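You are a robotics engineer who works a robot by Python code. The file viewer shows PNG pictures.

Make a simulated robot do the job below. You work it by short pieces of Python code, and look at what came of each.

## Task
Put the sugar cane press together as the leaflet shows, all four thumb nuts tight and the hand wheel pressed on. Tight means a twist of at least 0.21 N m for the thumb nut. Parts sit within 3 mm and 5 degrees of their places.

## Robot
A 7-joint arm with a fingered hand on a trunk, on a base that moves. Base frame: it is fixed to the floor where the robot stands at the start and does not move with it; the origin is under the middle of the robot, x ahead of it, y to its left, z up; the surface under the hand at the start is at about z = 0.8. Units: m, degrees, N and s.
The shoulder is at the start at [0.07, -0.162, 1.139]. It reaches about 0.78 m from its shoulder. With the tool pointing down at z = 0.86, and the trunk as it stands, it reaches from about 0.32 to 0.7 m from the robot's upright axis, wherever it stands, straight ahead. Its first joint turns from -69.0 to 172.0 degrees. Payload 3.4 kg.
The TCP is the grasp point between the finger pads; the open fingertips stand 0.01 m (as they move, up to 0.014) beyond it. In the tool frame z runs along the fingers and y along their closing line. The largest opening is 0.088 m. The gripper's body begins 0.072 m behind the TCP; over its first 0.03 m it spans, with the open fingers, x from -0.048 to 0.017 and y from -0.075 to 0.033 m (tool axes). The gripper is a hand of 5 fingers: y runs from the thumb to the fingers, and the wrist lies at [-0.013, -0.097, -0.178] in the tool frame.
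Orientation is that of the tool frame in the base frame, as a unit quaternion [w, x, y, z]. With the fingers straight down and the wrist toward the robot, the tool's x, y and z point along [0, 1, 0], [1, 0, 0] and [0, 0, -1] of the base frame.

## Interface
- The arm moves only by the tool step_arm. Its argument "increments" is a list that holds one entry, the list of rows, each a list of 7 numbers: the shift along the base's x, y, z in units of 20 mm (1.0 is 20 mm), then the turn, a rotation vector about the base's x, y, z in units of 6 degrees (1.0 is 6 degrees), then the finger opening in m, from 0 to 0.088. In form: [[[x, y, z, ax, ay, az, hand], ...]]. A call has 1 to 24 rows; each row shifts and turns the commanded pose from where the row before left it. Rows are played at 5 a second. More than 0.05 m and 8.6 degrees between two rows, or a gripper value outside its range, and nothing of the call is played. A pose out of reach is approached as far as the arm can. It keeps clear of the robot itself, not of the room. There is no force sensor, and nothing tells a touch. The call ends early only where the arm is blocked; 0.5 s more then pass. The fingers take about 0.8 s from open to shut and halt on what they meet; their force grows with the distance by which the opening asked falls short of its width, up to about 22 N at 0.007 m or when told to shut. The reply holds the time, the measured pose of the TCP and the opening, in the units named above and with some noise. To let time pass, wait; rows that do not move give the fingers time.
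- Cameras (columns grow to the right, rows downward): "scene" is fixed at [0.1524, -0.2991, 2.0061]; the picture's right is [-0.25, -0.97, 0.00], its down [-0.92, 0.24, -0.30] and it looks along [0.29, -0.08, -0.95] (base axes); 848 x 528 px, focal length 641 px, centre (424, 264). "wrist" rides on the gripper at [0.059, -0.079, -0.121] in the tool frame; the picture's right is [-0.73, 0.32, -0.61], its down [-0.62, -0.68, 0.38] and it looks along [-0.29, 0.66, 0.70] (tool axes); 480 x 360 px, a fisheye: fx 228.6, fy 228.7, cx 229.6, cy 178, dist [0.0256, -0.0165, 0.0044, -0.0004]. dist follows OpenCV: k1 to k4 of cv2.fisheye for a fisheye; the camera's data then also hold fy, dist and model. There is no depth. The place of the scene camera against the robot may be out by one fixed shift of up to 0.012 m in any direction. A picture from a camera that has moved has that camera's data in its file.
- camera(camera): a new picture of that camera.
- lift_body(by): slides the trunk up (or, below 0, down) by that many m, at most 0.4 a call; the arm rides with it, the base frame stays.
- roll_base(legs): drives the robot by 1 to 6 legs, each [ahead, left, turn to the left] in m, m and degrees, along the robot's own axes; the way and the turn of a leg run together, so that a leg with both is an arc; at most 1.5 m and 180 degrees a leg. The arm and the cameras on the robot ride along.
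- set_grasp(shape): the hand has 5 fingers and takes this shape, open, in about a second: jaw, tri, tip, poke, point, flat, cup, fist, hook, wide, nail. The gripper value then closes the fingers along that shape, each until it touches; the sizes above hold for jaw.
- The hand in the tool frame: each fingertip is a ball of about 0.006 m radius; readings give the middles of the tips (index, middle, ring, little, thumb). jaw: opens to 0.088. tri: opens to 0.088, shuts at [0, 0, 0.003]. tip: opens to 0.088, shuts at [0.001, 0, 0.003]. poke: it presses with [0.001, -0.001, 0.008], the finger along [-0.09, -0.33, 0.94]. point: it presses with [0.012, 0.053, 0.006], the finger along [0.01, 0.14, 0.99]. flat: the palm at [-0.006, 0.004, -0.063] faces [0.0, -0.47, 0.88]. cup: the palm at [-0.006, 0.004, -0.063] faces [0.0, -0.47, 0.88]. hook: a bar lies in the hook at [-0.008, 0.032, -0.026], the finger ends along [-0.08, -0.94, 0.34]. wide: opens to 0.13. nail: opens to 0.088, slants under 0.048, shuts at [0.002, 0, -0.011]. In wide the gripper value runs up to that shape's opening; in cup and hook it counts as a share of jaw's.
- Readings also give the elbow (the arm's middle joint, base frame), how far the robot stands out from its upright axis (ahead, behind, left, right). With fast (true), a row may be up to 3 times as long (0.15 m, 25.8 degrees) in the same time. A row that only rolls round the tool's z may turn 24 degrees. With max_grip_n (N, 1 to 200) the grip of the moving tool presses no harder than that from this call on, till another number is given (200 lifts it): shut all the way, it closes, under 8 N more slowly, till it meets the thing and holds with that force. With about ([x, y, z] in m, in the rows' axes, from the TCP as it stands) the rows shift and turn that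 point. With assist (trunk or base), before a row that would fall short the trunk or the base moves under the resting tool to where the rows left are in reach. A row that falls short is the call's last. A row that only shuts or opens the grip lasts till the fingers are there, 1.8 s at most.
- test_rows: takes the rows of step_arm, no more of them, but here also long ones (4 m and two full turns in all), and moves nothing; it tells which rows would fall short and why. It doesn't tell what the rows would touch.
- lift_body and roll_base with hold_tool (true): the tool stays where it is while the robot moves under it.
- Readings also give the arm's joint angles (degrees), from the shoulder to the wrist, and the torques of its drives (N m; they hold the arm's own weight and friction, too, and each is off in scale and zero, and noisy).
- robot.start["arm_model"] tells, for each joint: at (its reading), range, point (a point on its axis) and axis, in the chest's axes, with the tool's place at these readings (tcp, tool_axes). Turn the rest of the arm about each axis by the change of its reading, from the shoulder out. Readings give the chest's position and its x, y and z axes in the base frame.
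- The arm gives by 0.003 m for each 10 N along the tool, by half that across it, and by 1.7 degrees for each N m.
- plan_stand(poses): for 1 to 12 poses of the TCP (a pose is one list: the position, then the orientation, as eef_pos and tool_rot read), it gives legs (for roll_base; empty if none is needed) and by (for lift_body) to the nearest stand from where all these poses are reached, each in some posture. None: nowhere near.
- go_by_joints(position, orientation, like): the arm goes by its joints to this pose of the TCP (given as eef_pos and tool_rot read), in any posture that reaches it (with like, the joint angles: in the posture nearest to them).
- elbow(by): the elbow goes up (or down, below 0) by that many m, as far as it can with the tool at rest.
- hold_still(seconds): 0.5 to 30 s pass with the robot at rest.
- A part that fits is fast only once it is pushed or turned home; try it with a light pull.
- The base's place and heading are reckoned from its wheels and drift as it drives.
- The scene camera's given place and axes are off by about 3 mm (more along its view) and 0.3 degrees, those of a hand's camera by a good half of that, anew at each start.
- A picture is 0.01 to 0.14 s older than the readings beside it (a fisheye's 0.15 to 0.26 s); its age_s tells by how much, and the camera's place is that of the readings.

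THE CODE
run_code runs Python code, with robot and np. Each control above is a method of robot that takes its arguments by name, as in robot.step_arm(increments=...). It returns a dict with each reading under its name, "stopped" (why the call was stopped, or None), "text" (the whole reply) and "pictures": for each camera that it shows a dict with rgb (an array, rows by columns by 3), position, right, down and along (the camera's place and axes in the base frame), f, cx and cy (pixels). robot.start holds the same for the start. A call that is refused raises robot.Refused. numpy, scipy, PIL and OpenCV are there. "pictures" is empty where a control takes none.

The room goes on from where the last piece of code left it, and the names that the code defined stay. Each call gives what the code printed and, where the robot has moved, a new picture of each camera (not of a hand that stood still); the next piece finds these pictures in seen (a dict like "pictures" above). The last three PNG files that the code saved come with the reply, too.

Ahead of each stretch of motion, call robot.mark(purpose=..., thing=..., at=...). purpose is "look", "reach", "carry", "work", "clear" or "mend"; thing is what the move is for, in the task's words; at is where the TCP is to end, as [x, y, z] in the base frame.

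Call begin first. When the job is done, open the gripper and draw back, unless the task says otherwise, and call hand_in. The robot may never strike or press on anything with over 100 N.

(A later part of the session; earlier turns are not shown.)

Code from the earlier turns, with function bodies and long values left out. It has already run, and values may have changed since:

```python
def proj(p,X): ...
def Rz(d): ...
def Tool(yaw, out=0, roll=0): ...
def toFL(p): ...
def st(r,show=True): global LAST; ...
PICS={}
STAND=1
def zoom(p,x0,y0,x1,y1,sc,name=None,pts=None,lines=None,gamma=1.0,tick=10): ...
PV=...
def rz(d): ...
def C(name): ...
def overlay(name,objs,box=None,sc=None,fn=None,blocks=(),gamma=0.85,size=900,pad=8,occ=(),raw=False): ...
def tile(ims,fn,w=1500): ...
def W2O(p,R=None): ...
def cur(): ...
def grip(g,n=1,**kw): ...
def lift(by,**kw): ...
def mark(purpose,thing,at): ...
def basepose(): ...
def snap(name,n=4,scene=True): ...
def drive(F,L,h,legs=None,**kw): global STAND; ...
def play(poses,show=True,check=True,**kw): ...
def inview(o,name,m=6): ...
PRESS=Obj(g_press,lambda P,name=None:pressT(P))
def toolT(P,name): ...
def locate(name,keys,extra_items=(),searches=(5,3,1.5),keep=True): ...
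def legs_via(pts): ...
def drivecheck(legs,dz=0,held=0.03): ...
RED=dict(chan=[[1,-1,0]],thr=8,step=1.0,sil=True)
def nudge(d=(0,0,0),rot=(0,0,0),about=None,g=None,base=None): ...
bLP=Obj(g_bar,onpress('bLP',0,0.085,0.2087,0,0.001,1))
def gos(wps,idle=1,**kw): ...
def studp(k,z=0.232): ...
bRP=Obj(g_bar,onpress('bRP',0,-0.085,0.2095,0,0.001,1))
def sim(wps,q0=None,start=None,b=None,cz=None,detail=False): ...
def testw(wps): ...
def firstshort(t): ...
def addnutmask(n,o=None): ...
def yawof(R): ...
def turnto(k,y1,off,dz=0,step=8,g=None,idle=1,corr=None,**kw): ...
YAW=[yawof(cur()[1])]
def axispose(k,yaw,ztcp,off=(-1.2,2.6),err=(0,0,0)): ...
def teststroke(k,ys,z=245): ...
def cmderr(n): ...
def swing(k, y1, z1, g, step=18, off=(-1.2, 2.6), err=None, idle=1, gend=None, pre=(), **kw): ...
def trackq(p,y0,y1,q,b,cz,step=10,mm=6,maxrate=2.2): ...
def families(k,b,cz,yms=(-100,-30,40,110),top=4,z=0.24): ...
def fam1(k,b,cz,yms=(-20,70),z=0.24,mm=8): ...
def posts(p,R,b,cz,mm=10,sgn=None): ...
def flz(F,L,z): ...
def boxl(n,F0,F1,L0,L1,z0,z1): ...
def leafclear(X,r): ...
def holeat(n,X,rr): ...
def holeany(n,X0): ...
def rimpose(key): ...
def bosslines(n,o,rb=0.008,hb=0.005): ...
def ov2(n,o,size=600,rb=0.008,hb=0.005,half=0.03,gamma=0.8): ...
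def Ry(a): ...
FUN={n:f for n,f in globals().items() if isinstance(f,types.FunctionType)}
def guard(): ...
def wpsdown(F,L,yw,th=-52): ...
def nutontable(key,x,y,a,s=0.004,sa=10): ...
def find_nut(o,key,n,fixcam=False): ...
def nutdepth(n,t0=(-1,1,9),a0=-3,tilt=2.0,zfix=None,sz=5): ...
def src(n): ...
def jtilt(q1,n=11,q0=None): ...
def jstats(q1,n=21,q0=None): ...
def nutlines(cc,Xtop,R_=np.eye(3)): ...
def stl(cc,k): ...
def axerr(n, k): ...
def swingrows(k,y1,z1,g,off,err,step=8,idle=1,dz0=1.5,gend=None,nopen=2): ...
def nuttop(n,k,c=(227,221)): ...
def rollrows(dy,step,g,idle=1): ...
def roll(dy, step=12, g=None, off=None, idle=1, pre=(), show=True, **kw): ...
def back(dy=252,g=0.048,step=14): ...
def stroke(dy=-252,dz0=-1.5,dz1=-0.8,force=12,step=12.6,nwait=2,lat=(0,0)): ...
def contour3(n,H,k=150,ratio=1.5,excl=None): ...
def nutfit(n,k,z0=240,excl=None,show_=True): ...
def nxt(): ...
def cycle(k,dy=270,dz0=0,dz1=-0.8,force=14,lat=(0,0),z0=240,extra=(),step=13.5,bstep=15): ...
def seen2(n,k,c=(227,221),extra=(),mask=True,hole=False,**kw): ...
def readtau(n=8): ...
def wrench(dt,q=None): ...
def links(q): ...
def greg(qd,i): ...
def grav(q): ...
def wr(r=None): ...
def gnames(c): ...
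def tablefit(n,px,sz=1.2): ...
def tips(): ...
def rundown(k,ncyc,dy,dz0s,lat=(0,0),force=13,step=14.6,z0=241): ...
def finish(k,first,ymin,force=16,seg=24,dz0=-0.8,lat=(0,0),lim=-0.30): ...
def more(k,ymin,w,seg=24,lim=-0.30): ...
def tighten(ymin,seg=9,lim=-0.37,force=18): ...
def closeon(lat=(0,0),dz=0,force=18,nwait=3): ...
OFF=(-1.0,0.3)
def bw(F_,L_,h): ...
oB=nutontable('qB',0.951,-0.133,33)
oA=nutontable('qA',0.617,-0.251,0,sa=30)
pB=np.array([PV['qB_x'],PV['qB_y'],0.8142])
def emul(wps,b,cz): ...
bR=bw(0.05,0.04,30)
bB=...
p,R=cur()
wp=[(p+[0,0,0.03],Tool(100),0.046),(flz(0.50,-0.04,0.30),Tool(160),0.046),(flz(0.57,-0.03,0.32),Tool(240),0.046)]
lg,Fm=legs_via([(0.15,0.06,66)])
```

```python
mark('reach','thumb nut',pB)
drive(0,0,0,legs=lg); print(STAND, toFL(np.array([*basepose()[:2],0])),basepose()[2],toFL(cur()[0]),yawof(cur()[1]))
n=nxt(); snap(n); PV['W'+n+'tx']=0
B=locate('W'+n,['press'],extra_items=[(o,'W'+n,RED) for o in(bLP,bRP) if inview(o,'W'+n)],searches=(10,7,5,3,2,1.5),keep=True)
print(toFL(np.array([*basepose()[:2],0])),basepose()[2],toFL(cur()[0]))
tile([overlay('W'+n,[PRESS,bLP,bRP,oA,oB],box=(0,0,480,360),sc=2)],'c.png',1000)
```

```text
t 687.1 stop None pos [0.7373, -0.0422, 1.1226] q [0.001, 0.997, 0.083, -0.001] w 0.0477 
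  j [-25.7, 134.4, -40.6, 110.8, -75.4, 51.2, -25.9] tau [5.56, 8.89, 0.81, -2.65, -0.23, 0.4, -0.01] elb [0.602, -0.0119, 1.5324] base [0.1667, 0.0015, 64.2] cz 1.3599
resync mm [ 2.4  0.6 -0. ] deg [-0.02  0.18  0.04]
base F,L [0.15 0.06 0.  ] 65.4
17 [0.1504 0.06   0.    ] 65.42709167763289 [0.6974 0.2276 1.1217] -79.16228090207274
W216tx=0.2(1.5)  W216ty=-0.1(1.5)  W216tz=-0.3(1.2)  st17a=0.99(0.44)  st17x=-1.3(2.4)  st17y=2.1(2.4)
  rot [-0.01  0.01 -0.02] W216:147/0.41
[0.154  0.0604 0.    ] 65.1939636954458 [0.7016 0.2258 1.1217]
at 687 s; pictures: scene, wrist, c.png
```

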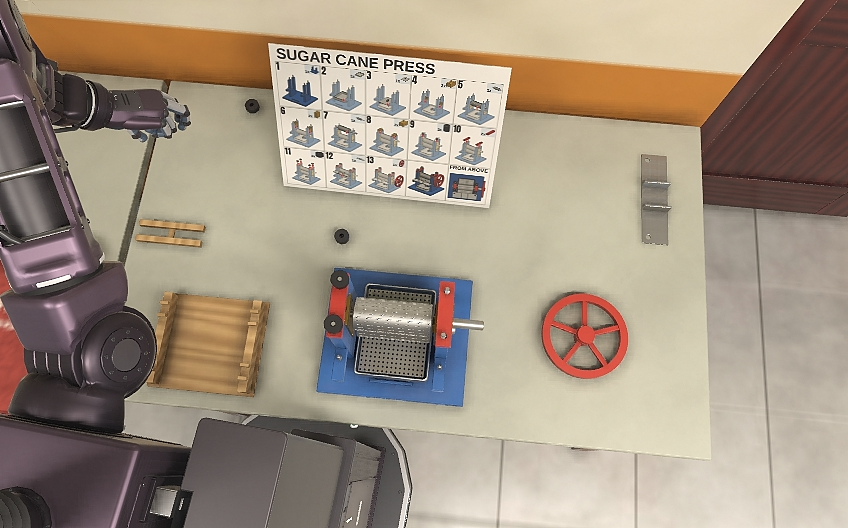

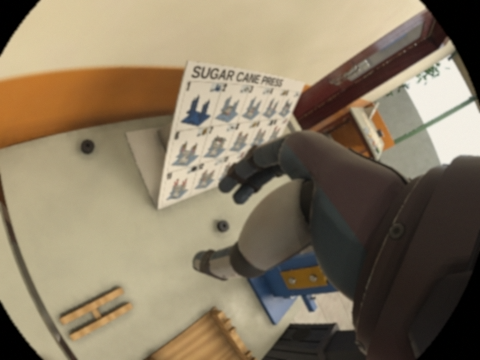

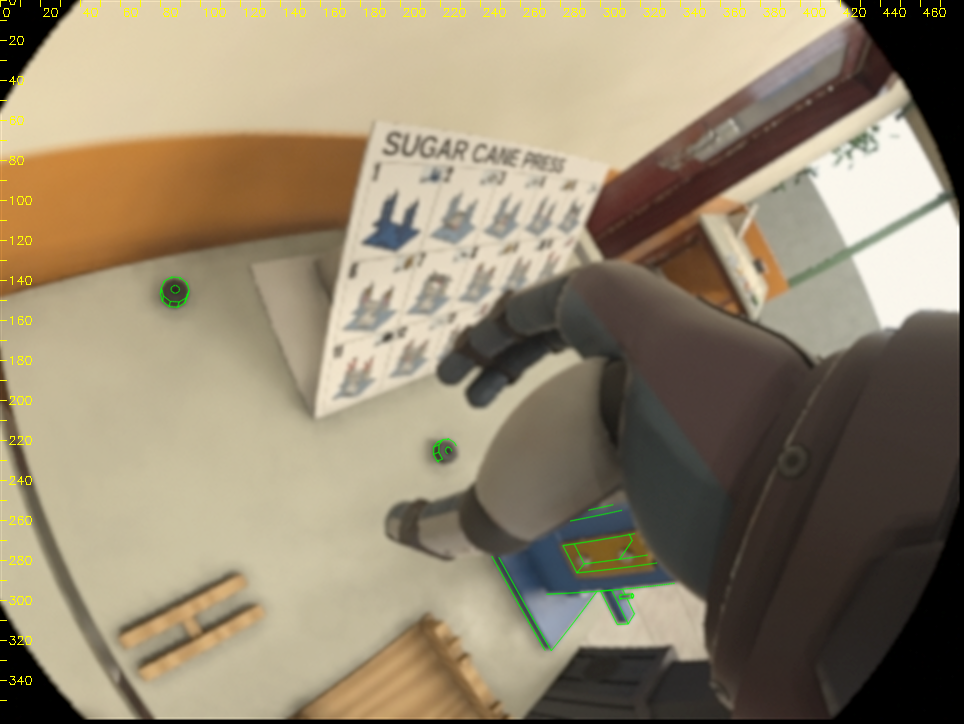

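```python
yB=339
w2=[(flz(0.80,0.235,0.095),Tool(305),0.044),(flz(0.89,0.225,0.075),Tool(330),0.044),(pB+[0,0,0.035],Tool(yB),0.044)]
w3=[(pB,Tool(yB)),(pB+[0,0,0.05],Tool(yB)),(flz(0.78,0.23,0.11),Tool(300))]
w4=[(axispose('RB',265,275,OFF)[0],Tool(265)),(*axispose('RB',275,238,OFF),)]
cz1=LAST['chest position'][2]-0.22
t_=testw(emul(w2+w3,basepose(),cz1)+emul(w4,bR,1.36)); print(t_[:120]); print(sim(emul(w2,basepose(),cz1)))
if t_.startswith('every'):
    lift(-0.22); print(toFL(cur()[0]),sim(w2))
    gos(w2,idle=2,v=0.035,vend=0.012); n=nxt(); snap(n); u=proj(C('W'+n),pB+[0,0,0.003]); print(u); it_,fl_=tablefit(n,u)
```

```text
every row is in reach
fingertips at the last pose, as now bent (base frame): [[0.711, -0.173, 1.037], [0.698, -0.183, 1.
(array([  -8.7934,   98.3288,  -51.386 ,   51.4748,  -75.358 ,   25.2286, -123.2678]), {'m': 14, 'c': 320, 'e': 0, 'l': 115})
t 690.3 stop None pos [0.7383, -0.0434, 0.9023] q [0.001, 0.997, 0.083, -0.002] w 0.0477 
  j [-25.9, 134.3, -40.5, 110.5, -75.3, 51.2, -26.1] tau [5.37, 8.99, 1.22, -2.33, -0.3, 0.33, 0.03] elb [0.6019, -0.0112, 1.3144] base [0.1667, 0.0015, 64.2] cz 1.1399
  cmd-meas mm [ 1.2 -1.1  0.6]
[0.7016 0.2258 0.9017] (array([  -8.8382,   98.334 ,  -51.3607,   51.4748,  -75.3343,   25.2192, -123.2736]), {'m': 14, 'c': 127, 'e': 0, 'l': 47})
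t 693.0 stop None pos [0.9505, -0.1492, 0.8499] q [0.001, 0.828, 0.56, 0.0] w 0.0442 
  j [-8.2, 100.5, -54.8, 54.8, -76.0, 23.3, -119.8] tau [2.36, 15.65, 2.37, -3.62, -0.23, -0.33, 0.05] elb [0.6325, -0.1225, 1.1711] base [0.1667, 0.0015, 64.2] cz 1.1403
  rows 12 err mm [ 2.1 -2.3  0.7] deg [-0.1  -0.06  0.14]
[194.5206 231.455 ]
217 nut at [ 0.9486 -0.1303  0.8066] dz 0.8 in tool [ 3.1 -2.8 42.2] flats vs tool 9.8 150 rms 0.36
at 693 s; pictures: scene, wrist, c.png
```

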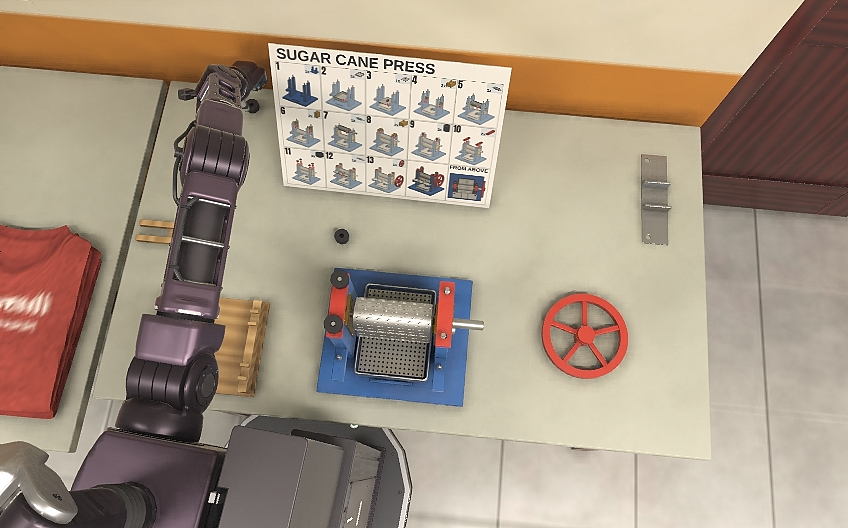

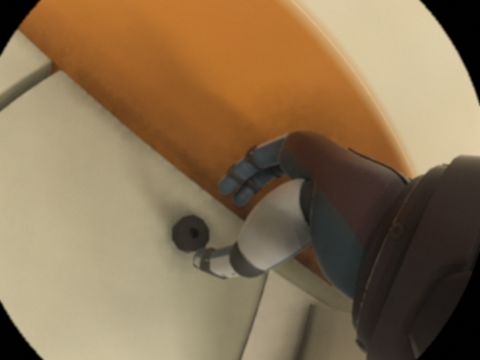

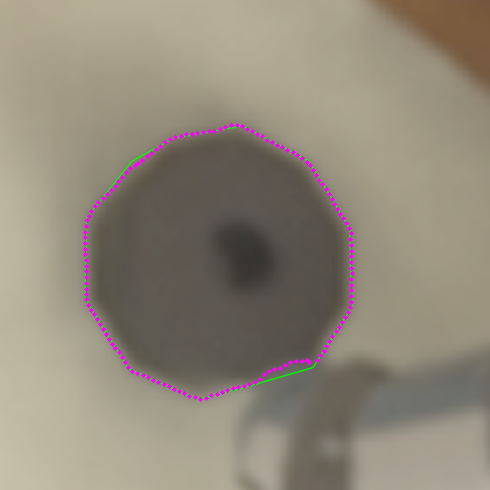

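```python
def downonnut(it_,fl_,ez=0.0):
    p,R=cur(); R2=rz(fl_)@R; X=p+R@(np.array(it_)*1e-3); pg=X-R2@np.array([-0.8,0.5,8.4+ez])*1e-3; d=pg-p
    wp=[(p+[d[0],d[1],d[2]*0.5],R2,0.044),(pg,R2,0.044)]; print(sim(wp)[1])
    mark('reach','thumb nut',pg); gos(wp,idle=2,v=0.012,v0=0.01,vend=0.005,blend=0.008); n=nxt(); snap(n,scene=False); return tablefit(n,(224,222))
FUN['downonnut']=downonnut
it_,fl_=downonnut(it_,9.0,ez=-0.3)
```

```text
{'m': 33, 'c': 92, 'e': 0, 'l': 37}
t 694.3 stop None pos [0.9476, -0.1449, 0.8154] q [0.0, 0.785, 0.62, -0.001] w 0.0442 
  j [-3.7, 94.7, -57.5, 50.7, -71.3, 18.4, -134.7] tau [1.76, 15.96, 2.49, -3.44, -0.25, -0.36, 0.04] elb [0.6316, -0.1276, 1.1401] base [0.1667, 0.0015, 64.2] cz 1.1403
  rows 6 err mm [ 1.  -2.8  0.3] deg [-0.07  0.09 -0.4 ]
218 nut at [ 0.9486 -0.1291  0.8066] dz 0.8 in tool [-0.9  0.2  8.3] flats vs tool 1.0 124 rms 0.51
at 694 s; pictures: scene, wrist, c.png
```

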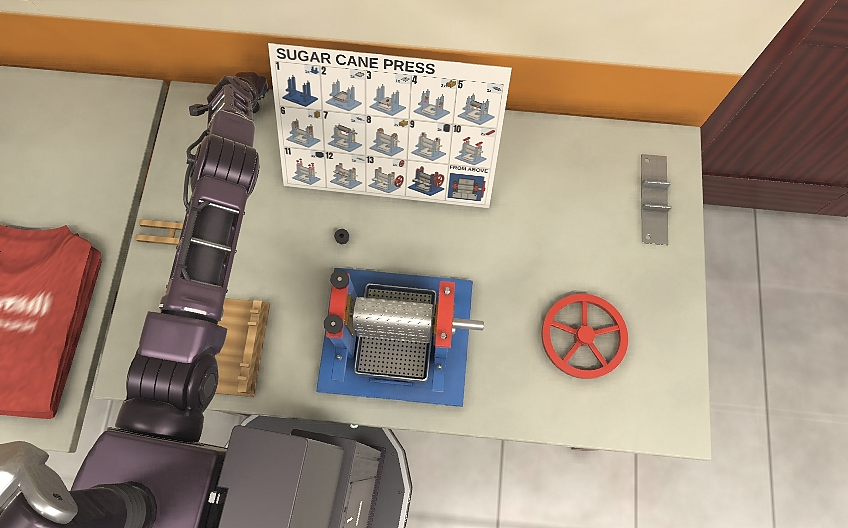

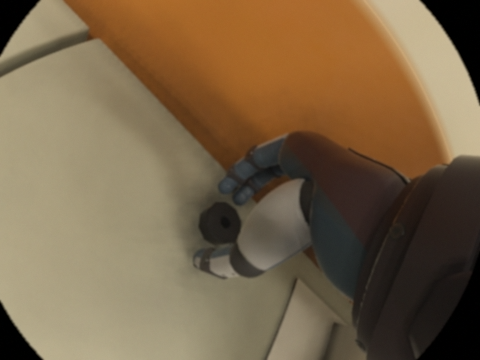

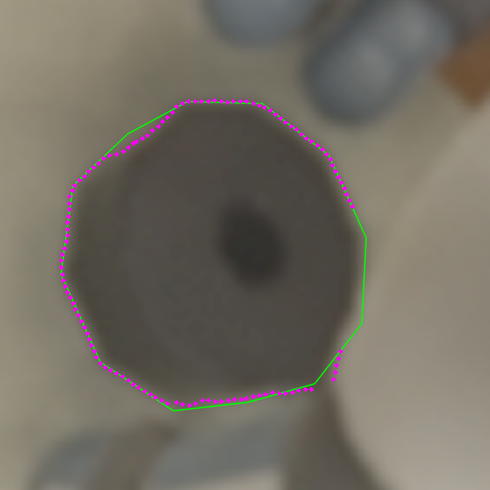

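```python
grip(0.0,n=4,max_grip_n=12)
p,R=cur(); tgt=emul([(flz(0.49,-0.225,0.32),Tool(262),0.0)],bR,LAST['chest position'][2]+0.22)[0]; print(toFL(tgt[0]),yawof(tgt[1]))
w3=[(p+[0,0,0.04],R,0.0),(flz(0.86,0.225,0.08),Tool(332),0.0),(flz(0.72,0.20,0.10),Tool(305),0.0),tgt]
print(sim(w3)); w4=[(*axispose('RB',275,238,OFF),)]+[(axispose('RB',y,238,OFF)[0],Tool(y)) for y in (200,120,40,-30)]
t_=testw(w3+emul(w4,bR,1.36)); print(t_[:150])
mark('carry','thumb nut',axispose('RB',275,255,OFF)[0])
if t_.startswith('every'):
    gos(w3,idle=0,v=0.035,v0=0.008); n=nxt(); snap(n,scene=False); print(tips()); tile([nutdepth(n)],'c.png',600)
    lg,Fm=legs_via([(0.05,0.04,30)]); drivecheck(lg,dz=0.22)
```

```text
t 697.2 stop None pos [0.9476, -0.1446, 0.8154] q [0.0, 0.785, 0.62, -0.001] w 0.0221 
  j [-3.7, 94.7, -57.4, 50.8, -71.6, 18.4, -134.4] tau [1.99, 16.16, 2.86, -3.25, -0.25, -0.35, 0.02] elb [0.6316, -0.1276, 1.1401] base [0.1667, 0.0015, 64.2] cz 1.1403
  rows 4 err mm [ 1.  -2.5  0.3] deg [-0.07  0.09 -0.4 ]
[0.6663 0.0975 0.9017] -62.806036304554226
(array([ -12.6652,  136.6653,  -72.5794,  134.3324, -128.7948,   35.9942,   -0.7718]), {'m': 8, 'c': 114, 'e': 0, 'l': 38})
every row is in reach
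fingertips at the last pose, as now bent (base frame): [[0.699, -0.148, 0.818], [0.702, -0.163, 0.818], [0.681, -0.177, 0.876], 
t 700.5 stop None pos [0.6587, -0.1508, 0.9047] q [-0.002, 0.974, 0.224, -0.002] w 0.0208 
  j [-8.2, 136.8, -73.7, 135.5, -126.4, 38.8, -4.3] tau [1.58, 9.34, 0.34, -1.37, -0.12, 0.35, 0.0] elb [0.5686, -0.072, 1.344] base [0.1667, 0.0015, 64.2] cz 1.1397
  rows 12 err mm [ 1.  -1.6  3. ] deg [ 0.17  0.28 -0.3 ]
[[7.6, 14.7, 3.4], [-8.0, 16.3, 3.3], [1.3, -18.0, 1.8]]
219 in hand [-0.5 -1.3  6.5 -6.9  1.1  1.6] sd z 1.0 49 rms 0.34 boss bottom [186.8 250.9  90.1]
legs [[-0.059, 0.09, -35.194]] max F 0.154
  press [166, 133, 106, 88, 83, 92, 68, 62] leaflet [229, 240, 255, 272, 292, 314, 339, 367] end [ 0.485 -0.223  1.125]
at 701 s; pictures: scene, wrist, c.png
```

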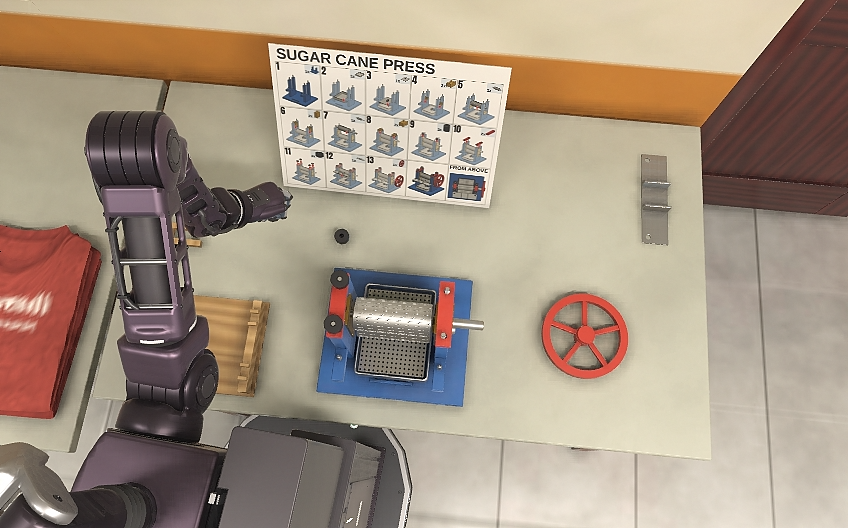

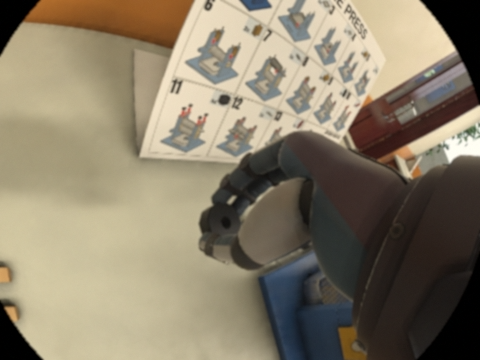

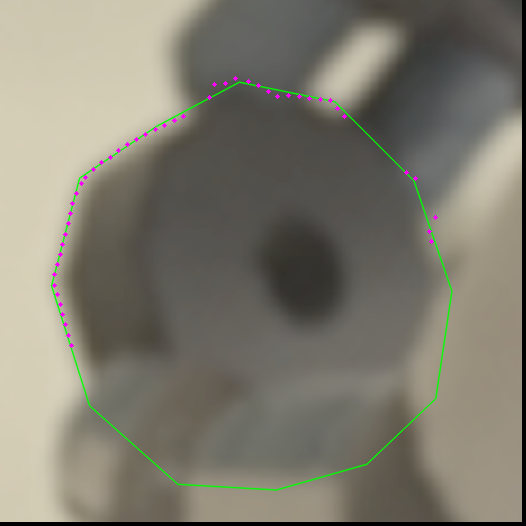

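```python
lift(0.22); drive(0,0,0,legs=lg); print(STAND)
n=nxt(); snap(n); addnutmask(n)
B=locate('W'+n,['press'],extra_items=[(o,'W'+n,RED) for o in(bLP,bRP) if inview(o,'W'+n)],searches=(10,7,5,4,3,2,1.5),keep=True)
print(toFL(np.array([*basepose()[:2],0])),basepose()[2],toFL(cur()[0]),yawof(cur()[1]),LAST['chest position'])
tile([overlay('W'+n,[PRESS,bLP,bRP,oA],box=(0,0,480,360),sc=2.5)],'c.png',1250)
```

```text
t 703.7 stop None pos [0.6587, -0.1511, 1.1228] q [-0.001, 0.974, 0.224, -0.003] w 0.0205 
  j [-7.9, 136.8, -73.7, 135.4, -125.9, 39.0, -4.9] tau [1.8, 10.2, 0.3, -1.06, -0.04, 0.34, -0.04] elb [0.5652, -0.0749, 1.5628] base [0.1667, 0.0015, 64.2] cz 1.3586
  cmd-meas mm [ 1.  -1.9  1.1]
t 705.9 stop None pos [0.3758, -0.3916, 1.1225] q [-0.001, 0.996, -0.086, -0.003] w 0.0205 
  j [-7.8, 136.9, -73.8, 135.4, -125.9, 38.9, -5.0] tau [2.21, 10.35, 0.65, -1.14, -0.13, 0.52, 0.07] elb [0.3477, -0.2761, 1.5636] base [0.0653, 0.0176, 28.5] cz 1.3577
resync mm [-2.3  0.4  0.3] deg [ 0.36  0.25 -0.45]
base F,L [0.054 0.039 0.   ] 29.5
18
W220tx=0.0(1.5)  W220ty=0.1(1.5)  W220tz=1.0(0.4)  st18a=1.17(0.11)  st18x=-1.1(1.6)  st18y=1.9(1.6)
  rot [-0.04  0.   -0.03] W220:219/0.67 W220:65/0.42 W220:210/0.49
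[0.0535 0.0405 0.    ] 29.66661542291373 [ 0.4896 -0.2276  1.122 ] -98.78569819396519 [0.0679, 0.0168, 1.3577]
at 706 s; pictures: scene, wrist, c.png
```

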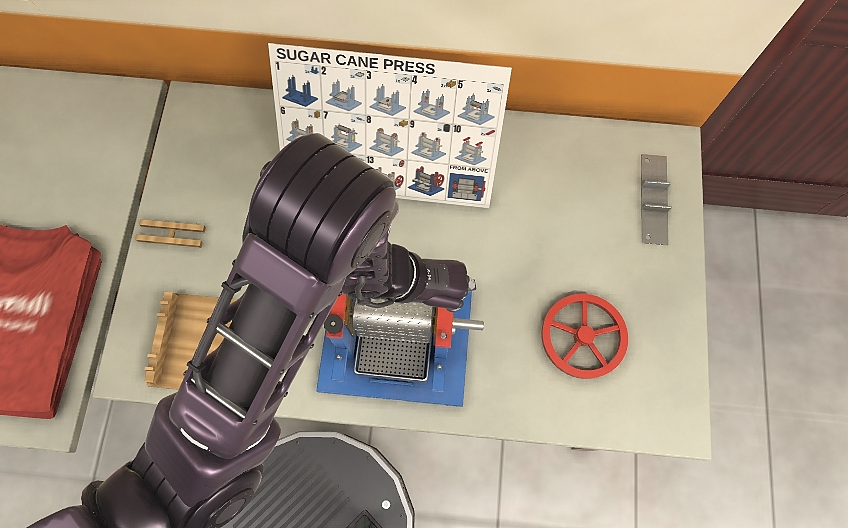

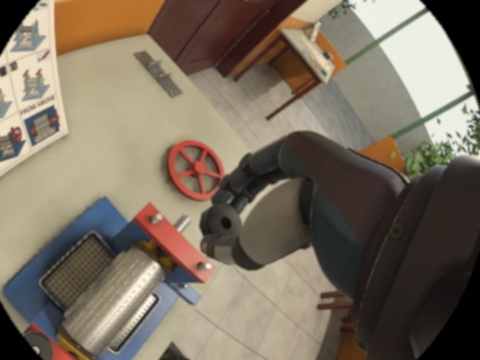

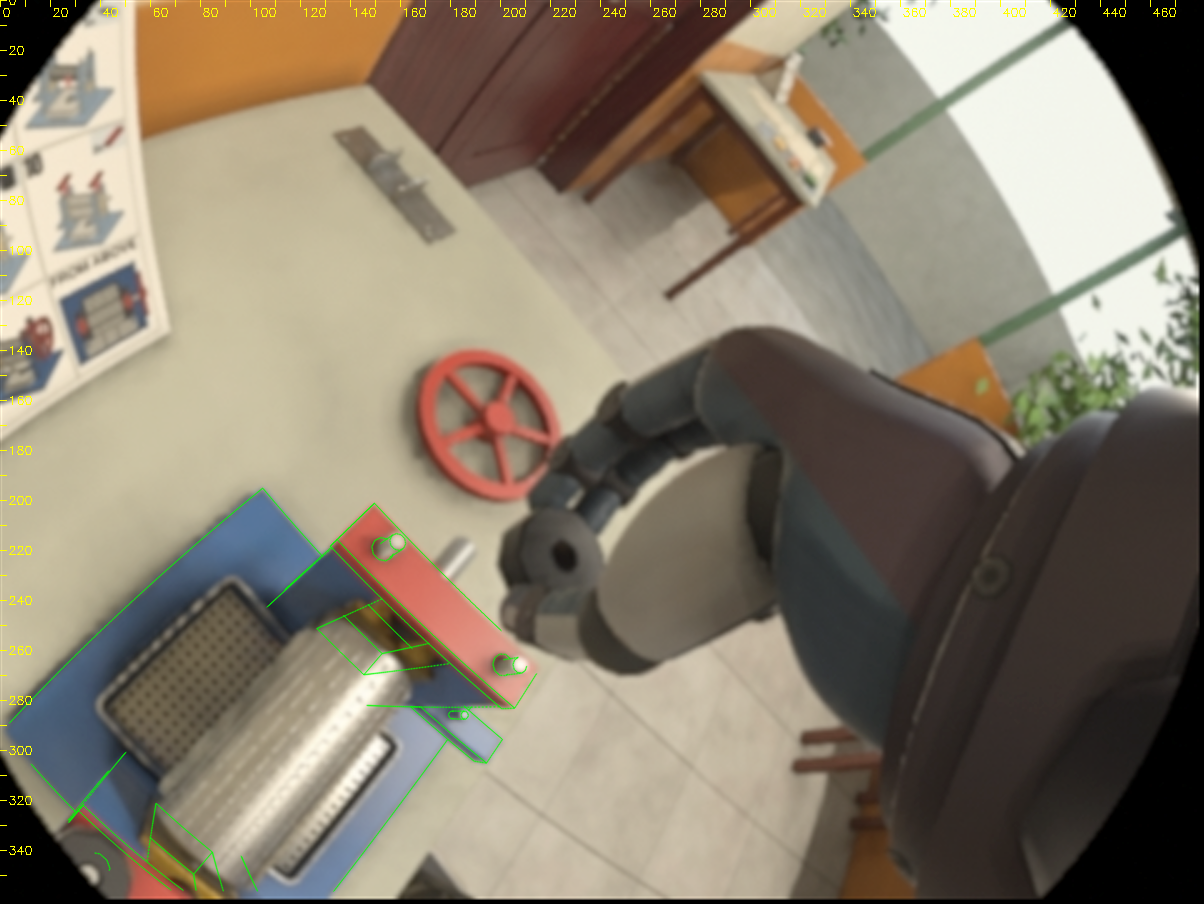

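```python
OFF=(-1.5,0.3); ERR=(0,0,1.0)
wp=[(*axispose('RB',273,280,OFF,ERR),0.0),(*axispose('RB',275,256,OFF,ERR),0.0)]
print(testw(wp+[(*axispose('RB',y,238,OFF),0.0) for y in (275,200,120,40,-31,40,120,200,275)])[:150])
mark('carry','thumb nut',wp[-1][0])
gos(wp,idle=2,v=0.02,vend=0.006); YAW[0]=275; n=nxt(); snap(n,scene=False); z=seen2(n,'RB',hole=True,c=(226,222)); axerr(n,'RB'); a=nutdepth(n)
tile([a,overlay('W'+n,[PRESS,bLP,bRP],box=(100,150,330,360),sc=3.5)],'c.png',1400)
```

```text
every row is in reach
fingertips at the last pose, as now bent (base frame): [[0.404, -0.422, 1.038], [0.389, -0.426, 1.038], [0.373, -0.405, 1.096], 
t 707.4 stop None pos [0.3949, -0.4093, 1.0578] q [-0.001, 1.0, 0.031, -0.001] w 0.0206 
  j [-4.3, 122.2, -77.3, 127.7, -145.1, 45.2, -3.7] tau [1.83, 11.78, 0.61, -0.59, -0.1, 0.41, -0.02] elb [0.3491, -0.3267, 1.4996] base [0.0653, 0.0175, 28.5] cz 1.3581
  rows 7 err mm [-0.  -0.2  1.1] deg [ 0.11  0.12 -0.28]
W221tx=2.5(0.5)  W221ty=-2.9(0.6)  W221tz=0.5(0.5)
  rot [ 0.67 -0.04  0.38] W221:214/0.67 W221:228/0.49
  221 hole px [225.4 222.4] 0.99 nut top z 259.4 off [ 1.5 -0.4] | TCP [  2.9   0.1 256.4] yaw 274.5 cmd z 255.0 w 0.0206
  cmd axis [0. 0.] seen hand axis [ 1.6 -0.8] tilt [0.3 0.8]
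221 in hand [-1.3 -1.   6.9 -9.3 -2.1 -0.1] sd z 1.1 31 rms 0.33 boss bottom [ 37.1 -84.5 244.7]
at 707 s; pictures: scene, wrist, c.png
```

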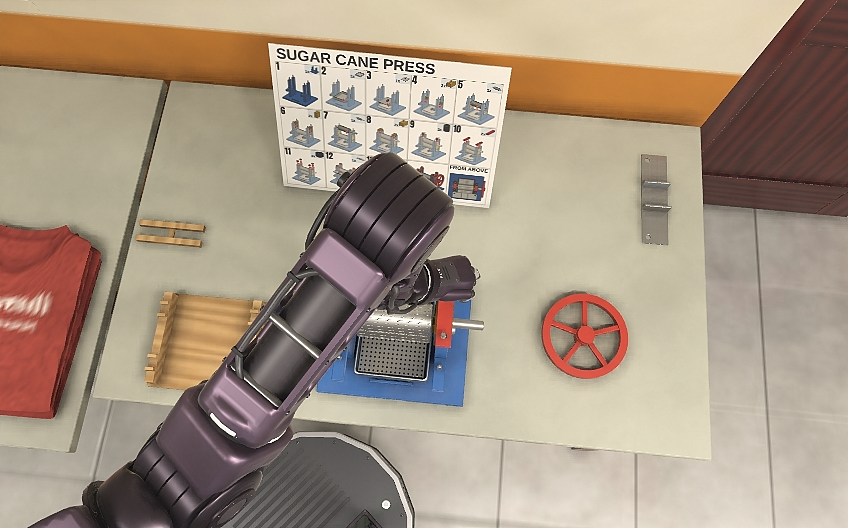

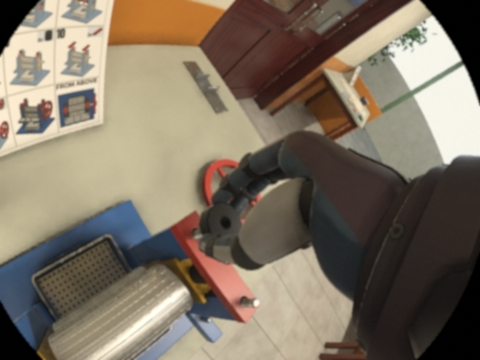

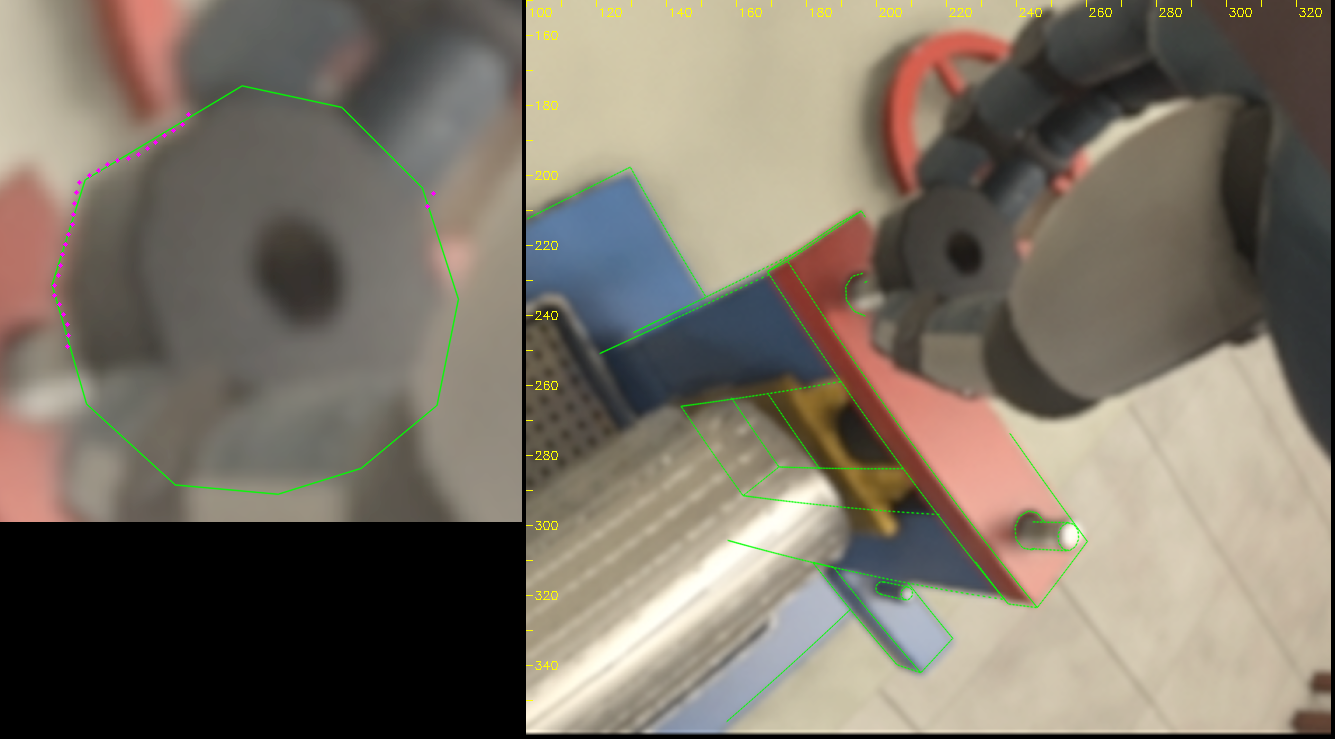

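```python
def onstud(k,corr,dz1,c=(226,222)):
    w0=nudge((*corr,-2.0)); w_=nudge((*corr,dz1)); mark('carry','thumb nut',nudge((0,0,dz1-8))[0])
    gos([w0,w_],idle=1,v=0.003,v0=0.003,vend=0.002,blend=0.001); w=wr(); n=nxt(); snap(n,scene=False); z=seen2(n,k,hole=True,c=c)
    if w[2]>-2.0 and z<251:
        gos([nudge((0,0,-(z-243.4)-1.2))],idle=2,v=0.003,v0=0.003,vend=0.002,blend=0.001); w=wr(); n=nxt(); snap(n,scene=False); z=seen2(n,k,hole=True,c=c)
    tile([zoom(PICS['W'+n],190,190,260,260,7,gamma=0.55,tick=0)],'c.png',600); return n
FUN['onstud']=onstud
n=onstud('RB',(-1.5,0.4),-9.0)
```

```text
t 708.7 stop None pos [0.3945, -0.4076, 1.0468] q [0.0, 0.999, 0.035, 0.001] w 0.0209 
  j [-3.9, 120.0, -77.8, 127.3, -147.0, 46.7, -2.7] tau [1.33, 10.93, -0.07, 0.62, 0.05, 0.25, -0.01] elb [0.3506, -0.3293, 1.4882] base [0.0653, 0.0175, 28.5] cz 1.358
  rows 5 err mm [ 0.8  0.5 -0.9] deg [ 0.   -0.11  0.18]
   F [-0.8  2.8  1.8] Mz -0.02 +- 0.08 res [ 0.4   0.1  -0.41  0.11 -0.05 -0.01  0.02]
W222tx=3.5(0.5)  W222ty=-3.2(0.6)  W222tz=0.8(0.4)
  rot [ 0.87 -0.17  0.39] W222:198/0.61 W222:214/0.45
  222 hole px [225.2 222.4] 0.99 nut top z 248.1 off [-0.1  0. ] | TCP [  1.2   0.5 245.3] yaw 274.9 cmd z 246.0 w 0.0209
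t 709.7 stop None pos [0.394, -0.4074, 1.0427] q [0.0, 0.999, 0.035, 0.001] w 0.0208 
  j [-4.0, 118.9, -77.8, 126.6, -147.2, 47.0, -2.6] tau [0.45, 10.45, -0.05, 0.49, 0.2, 0.34, -0.09] elb [0.3525, -0.3331, 1.4828] base [0.0653, 0.0175, 28.5] cz 1.358
  rows 5 err mm [0.3 0.7 0.9] deg [ 0.   -0.11  0.18]
   F [-1.9  2.3  0.5] Mz -0.00 +- 0.08 res [-0.08 -0.11  0.11  0.03  0.01  0.01 -0.  ]
W223tx=2.1(0.5)  W223ty=-2.2(0.6)  W223tz=1.2(0.4)
  rot [ 0.57 -0.08  0.14] W223:215/0.59 W223:198/0.35
  223 hole px [224.6 222. ] 0.99 nut top z 243.6 off [ 0.5 -0.1] | TCP [  1.3   0.2 240.9] yaw 274.9 cmd z 240.1 w 0.0208
at 710 s; pictures: scene, wrist, c.png
```

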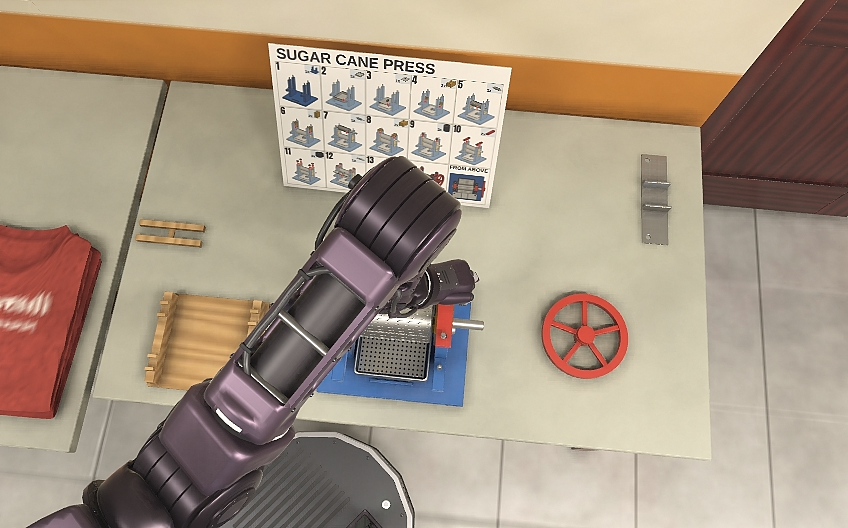

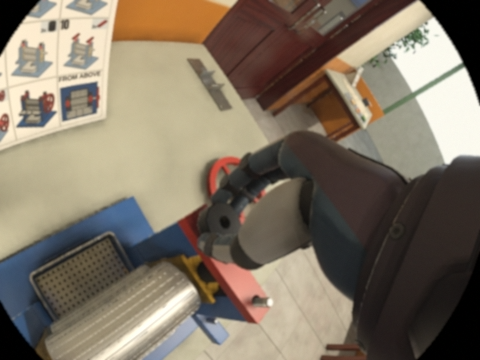

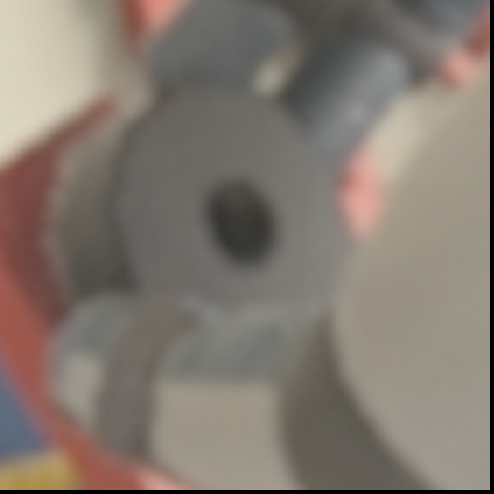

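```python
R_,t_=toolT(PV,'W223'); OFF=tuple(float(x) for x in ((R_.T@(studp('RB',0.24)-t_))[:2]*1e3).round(1)); print(OFF)
mark('work','thumb nut',cur()[0])
roll(-306,step=14.6,g=0.0,pre=[[0,0,-2.2/20,0,0,0,0.0]]); wr(); n1=nxt(); snap(n1,n=2,scene=False); a=zoom(PICS['W'+n1],190,190,260,260,7,gamma=0.55,tick=0); print(tips()); seen2(n1,'RB'); axerr(n1,'RB')
back(306,step=15); n=nxt(); snap(n,scene=False); seen2(n,'RB',hole=True); axerr(n,'RB'); b=nutfit(n,'RB',242)
tile([a,b],'c.png',1500)
```

```text
(-1.3, -0.4)
t 714.7 stop None w 0.0205 j [23, 121, -111, 124, 149, 39, -11] tau [-2.6, 10.43, 0.41, -1.48, 0.19, 0.53, 0.01] err [0.  1.5 0.6] [-0.3 -0.2  0.2]
   F [-1.  -2.  -2.1] Mz -0.11 +- 0.08 res [-0.08  0.21  0.29 -0.03  0.04 -0.03 -0.01]
[[7.5, 14.2, 2.8], [-7.4, 17.8, 3.0], [-0.1, -17.9, 3.6]]
W224tx=-2.8(0.4)  W224ty=-1.7(0.4)  W224tz=1.7(0.3)
  rot [-0.71  0.89  0.35] W224:294/0.66 W224:64/0.50 W224:253/0.48
  TCP [ -1.2   2.7 239.2] yaw 330.2 cmd z 237.9
  cmd axis [-1.6  1.1] seen hand axis [-1.9  1.5] tilt [ 0.6 -0.1]
t 720.8 stop None w 0.0489 j [-3, 119, -78, 127, -147, 48, -3] tau [1.47, 11.73, 0.81, -0.7, -0.1, 0.38, -0.04] err [-0.2  1.6  1.8] [ 0.1 -0.1 -0.2]
W225tx=2.1(0.4)  W225ty=-2.1(0.6)  W225tz=0.3(0.4)
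  rot [ 0.66 -0.02 -0.  ] W225:214/0.60 W225:155/0.36
  225 hole px [224.8 218.4] 0.98 nut top z 242.8 off [ 0.6 -0.1] | TCP [ -0.5   1.2 239.2] yaw 274.5 cmd z 237.9 w 0.0489
  cmd axis [-1.6  1.1] seen hand axis [-1.9  1.1] tilt [0.4 0.3]
  225 nut top z 243.0  flats 0.7 (mod 36; vs tool 14.1) off [0.7 0.1] 85 rms 0.57
at 721 s; pictures: scene, wrist, c.png
```

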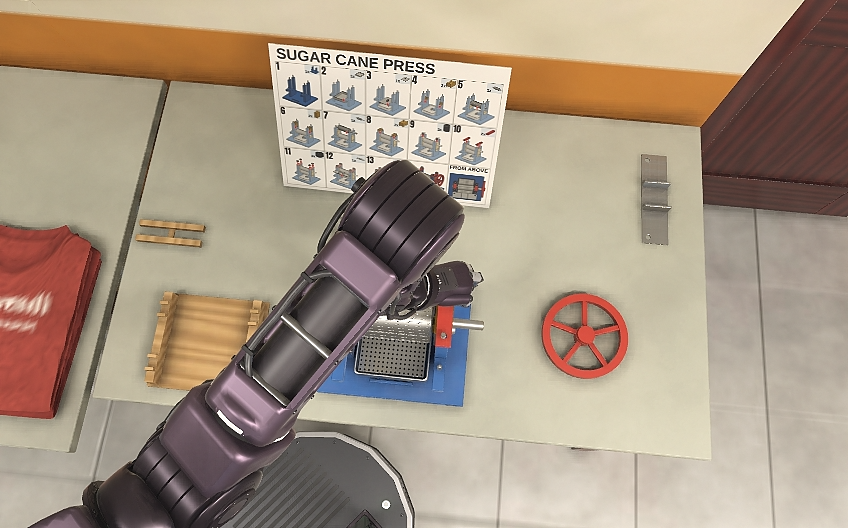

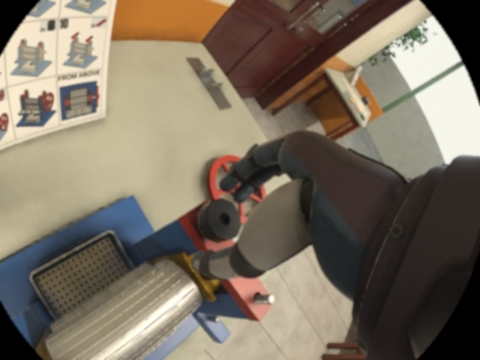

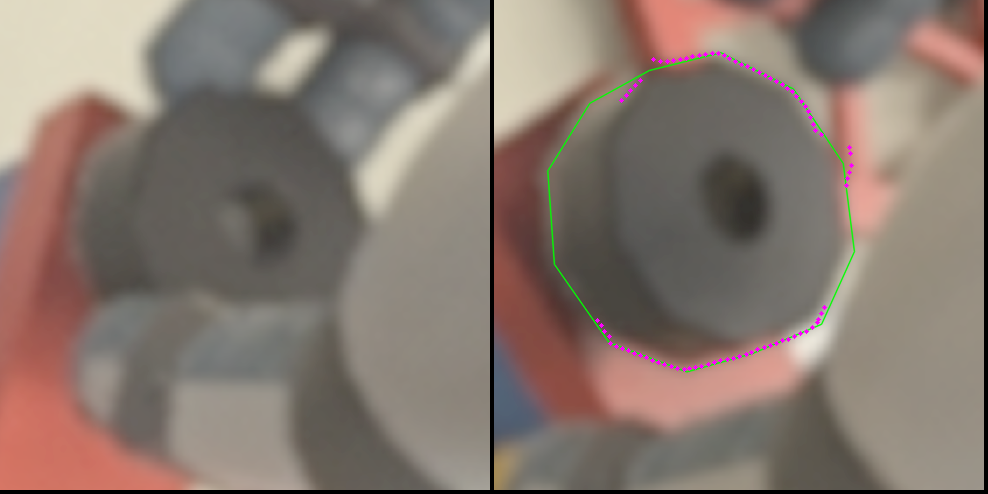

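```python
OFF=(-1.0,0.0)
rundown('RB',3,306,[-1.0,-0.5,-0.5],lat=(1.0,-0.8))
```

```text
closed w 0.0254
t 727.0 stop None w 0.0207 j [24, 121, -112, 123, 150, 38, -12] tau [-1.6, 9.76, 2.23, -0.06, -0.48, 0.53, 0.11] err [-0.2 -0.1  0.5] [-0.  -0.2 -0.3]
   F [2.9 1.  1.2] Mz 0.00 +- 0.08 res [-0.32  0.03  0.13 -0.05 -0.   -0.01  0.  ]
   tips [[6.6, 16.1, 3.8], [-7.1, 15.4, 3.2], [-0.8, -18.2, 3.3]]
t 732.9 stop None w 0.0476 j [-1, 118, -79, 126, -146, 48, -5] tau [1.43, 11.89, 0.84, -0.92, -0.08, 0.34, 0.07] err [-1.   1.5  1.1] [-0.   0.3  0.2]
W227tx=3.8(0.5)  W227ty=-2.9(0.6)  W227tz=-0.3(0.4)
  rot [ 1.22 -0.5  -0.11] W227:214/0.85 W227:156/0.41
  TCP [  0.5   0.4 236.2] yaw 274.2 cmd z 236.3
  cmd axis [-0.2  0.1] seen hand axis [-0.4  0. ] tilt [0.2 1.1]
  227 nut top z 241.3  flats 18.3 (mod 36; vs tool -3.8) off [ 1.  -0.1] 85 rms 0.64
closed w 0.0198
t 739.9 stop None w 0.0187 j [24, 121, -111, 123, 149, 38, -11] tau [-0.95, 10.25, 1.94, -0.28, -0.28, 0.23, 0.1] err [-0.4 -0.5  1. ] [ 0.3  0.  -0.2]
   F [2.1 1.1 0.1] Mz -0.05 +- 0.08 res [ 0.64  0.79  0.39 -0.34  0.05 -0.11 -0.02]
   tips [[7.6, 14.7, 4.2], [-7.3, 15.0, 3.2], [-0.1, -17.8, 2.0]]
t 745.7 stop None w 0.0493 j [-1, 117, -79, 126, -146, 48, -5] tau [1.53, 11.67, 0.62, -0.32, -0.15, 0.52, 0.05] err [-0.2  1.8  1.6] [0.2 0.2 0.3]
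W229tx=1.5(0.4)  W229ty=-3.0(0.6)  W229tz=1.3(0.4)
  rot [ 1.12 -0.35 -0.66] W229:232/0.64 W229:161/0.42
  TCP [ -0.1   0.7 237.3] yaw 274.1 cmd z 235.2
  cmd axis [-0.2  0.1] seen hand axis [-1.   0.3] tilt [0.4 0.5]
  229 nut top z 241.5  flats 7.1 (mod 36; vs tool -14.9) off [0.7 0.5] 81 rms 0.49
closed w 0.02
t 753.0 stop None w 0.0182 j [25, 120, -112, 123, 149, 39, -12] tau [-2.46, 12.36, 0.02, -1.98, 0.27, 0.6, -0.04] err [ 2.   1.7 -0.4] [ 0.  -0.3 -0. ]
   F [-2.9 -1.5  1.8] Mz -0.07 +- 0.08 res [ 0.72  0.82  0.37 -0.33  0.05 -0.11 -0.02]
   tips [[8.2, 14.0, 3.3], [-6.9, 15.6, 3.1], [0.9, -17.7, 3.0]]
t 758.8 stop None w 0.048 j [-1, 118, -80, 126, -147, 48, -4] tau [1.42, 11.8, 0.87, -0.45, -0.22, 0.44, 0.03] err [-2.4  2.5  1.4] [ 0.1  0.1 -0. ]
W231tx=4.1(0.4)  W231ty=-3.7(0.6)  W231tz=1.7(0.4)
  rot [ 1.81 -0.83 -1.67] W231:231/0.56 W231:148/0.30
  TCP [ -0.3  -0.1 235.9] yaw 272.5 cmd z 234.1
  cmd axis [-0.2  0.1] seen hand axis [-1.2 -0.5] tilt [0.3 0.3]
  231 nut top z 241.5  flats 24.5 (mod 36; vs tool 4.0) off [1.3 1.8] 80 rms 0.74
at 759 s; pictures: scene, wrist, c.png
```

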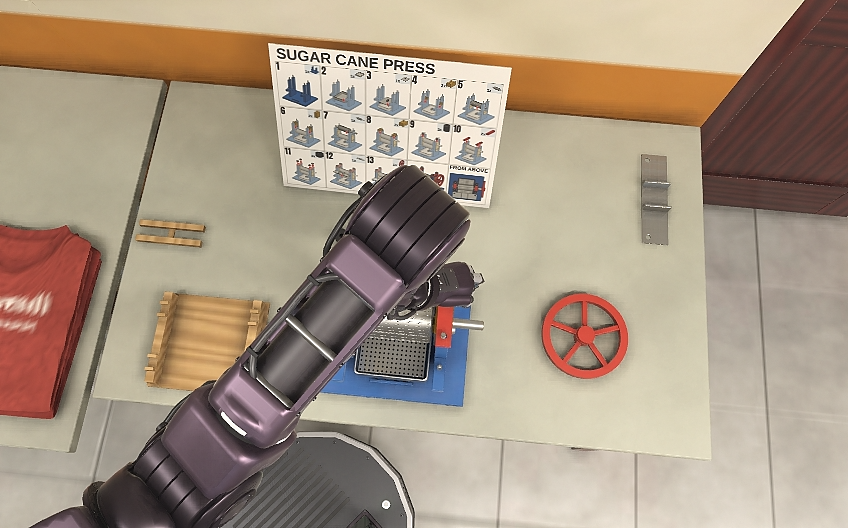

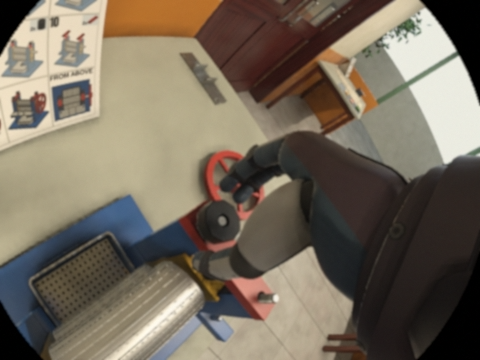

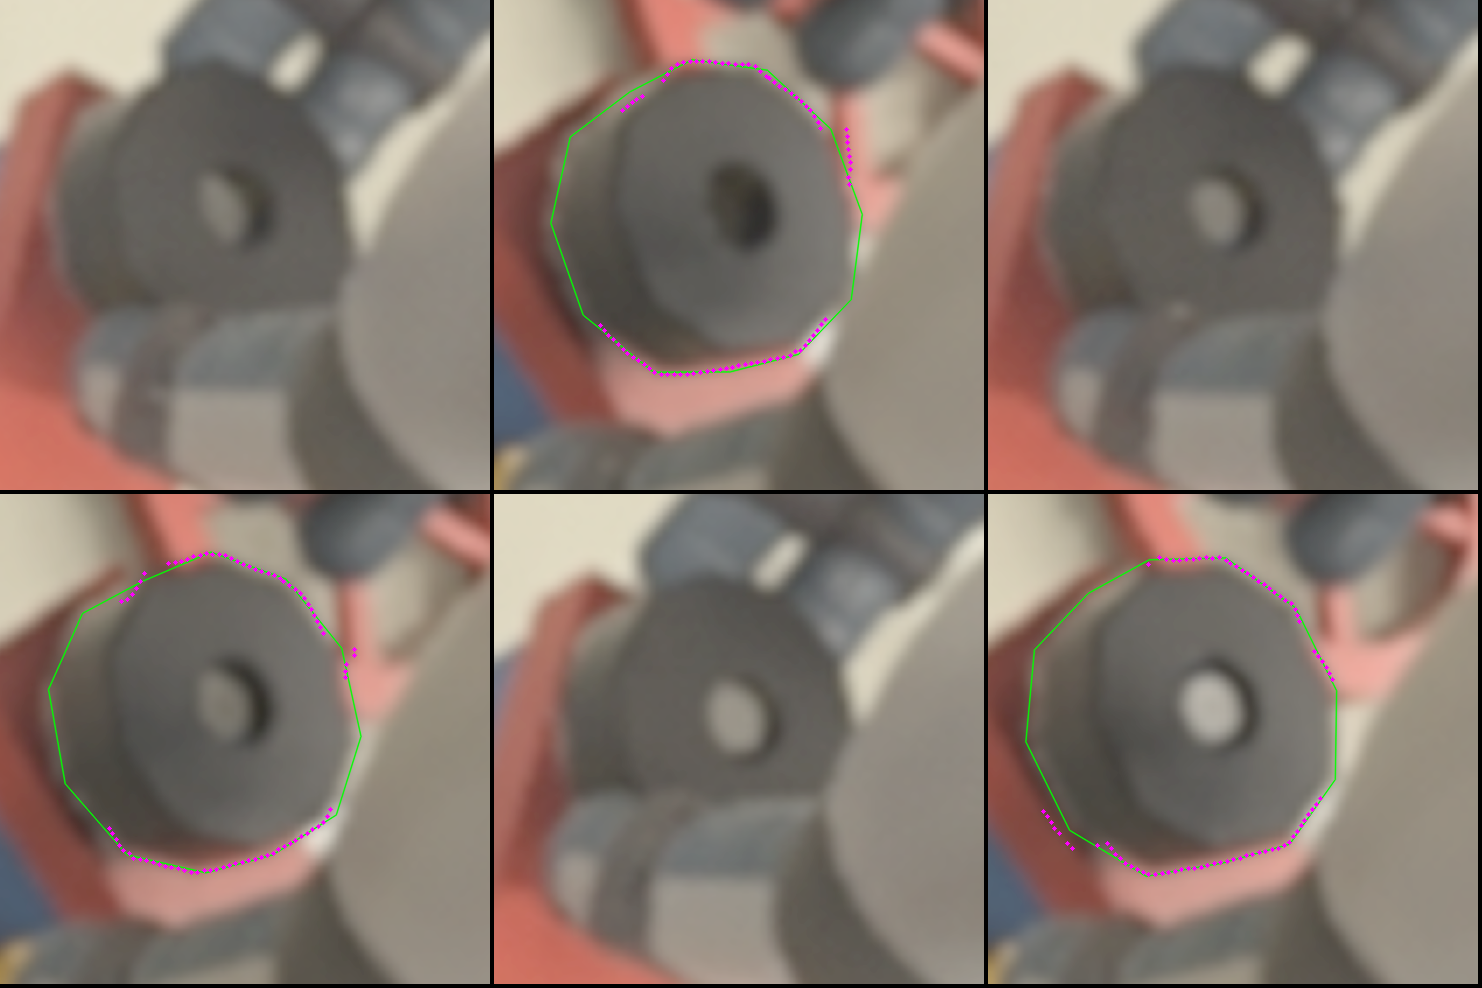

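```python
stroke(-270,dz0=0,dz1=-0.6,force=15,lat=(0.5,0.3),step=13.5); w=wr(); print(tips())
back(198,step=15); wr(); n=nxt(); snap(n,scene=False); seen2(n,'RB'); axerr(n,'RB'); tile([nutfit(n,'RB',238.5)],'c.png',600)
```

```text
closed w 0.0198
t 766.0 stop None w 0.0175 j [39, 122, -123, 109, 88, 27, 10] tau [-3.62, 11.78, 2.05, -4.29, 0.71, 0.33, -0.15] err [1.  3.3 0.5] [ 0.3 -0.5  0.4]
   F [-1.  -7.8 -1.2] Mz -0.15 +- 0.08 res [ 0.3   0.66  0.53  0.5   0.09 -0.08 -0.04]
[[6.8, 12.1, 3.5], [-6.9, 15.6, 4.3], [-2.7, -18.2, 1.8]]
t 770.7 stop None w 0.0481 j [2, 110, -68, 100, -73, 62, -7] tau [2.21, 12.65, 2.18, -1.72, -0.08, 0.5, -0.02] err [1.1 1.2 1.2] [0.  0.3 0.2]
   F [-0.2  0.3 -0.2] Mz -0.02 +- 0.08 res [-0.02  0.01 -0.07 -0.22  0.03 -0.   -0.01]
W232tx=-1.2(0.5)  W232ty=-0.6(0.3)  W232tz=0.8(0.4)
  rot [0.03 0.4  0.31] W232:303/0.38 W232:31/0.30 W232:58/0.20
  TCP [  0.9   0.5 233.9] yaw 203.7 cmd z 233.5
  cmd axis [0.3 0.4] seen hand axis [0.3 1.2] tilt [ 0.2 -0. ]
  232 nut top z 238.5  flats 17.4 (mod 36; vs tool -6.3) off [-0.  -0.2] 113 rms 0.33
at 771 s; pictures: scene, wrist, c.png
```

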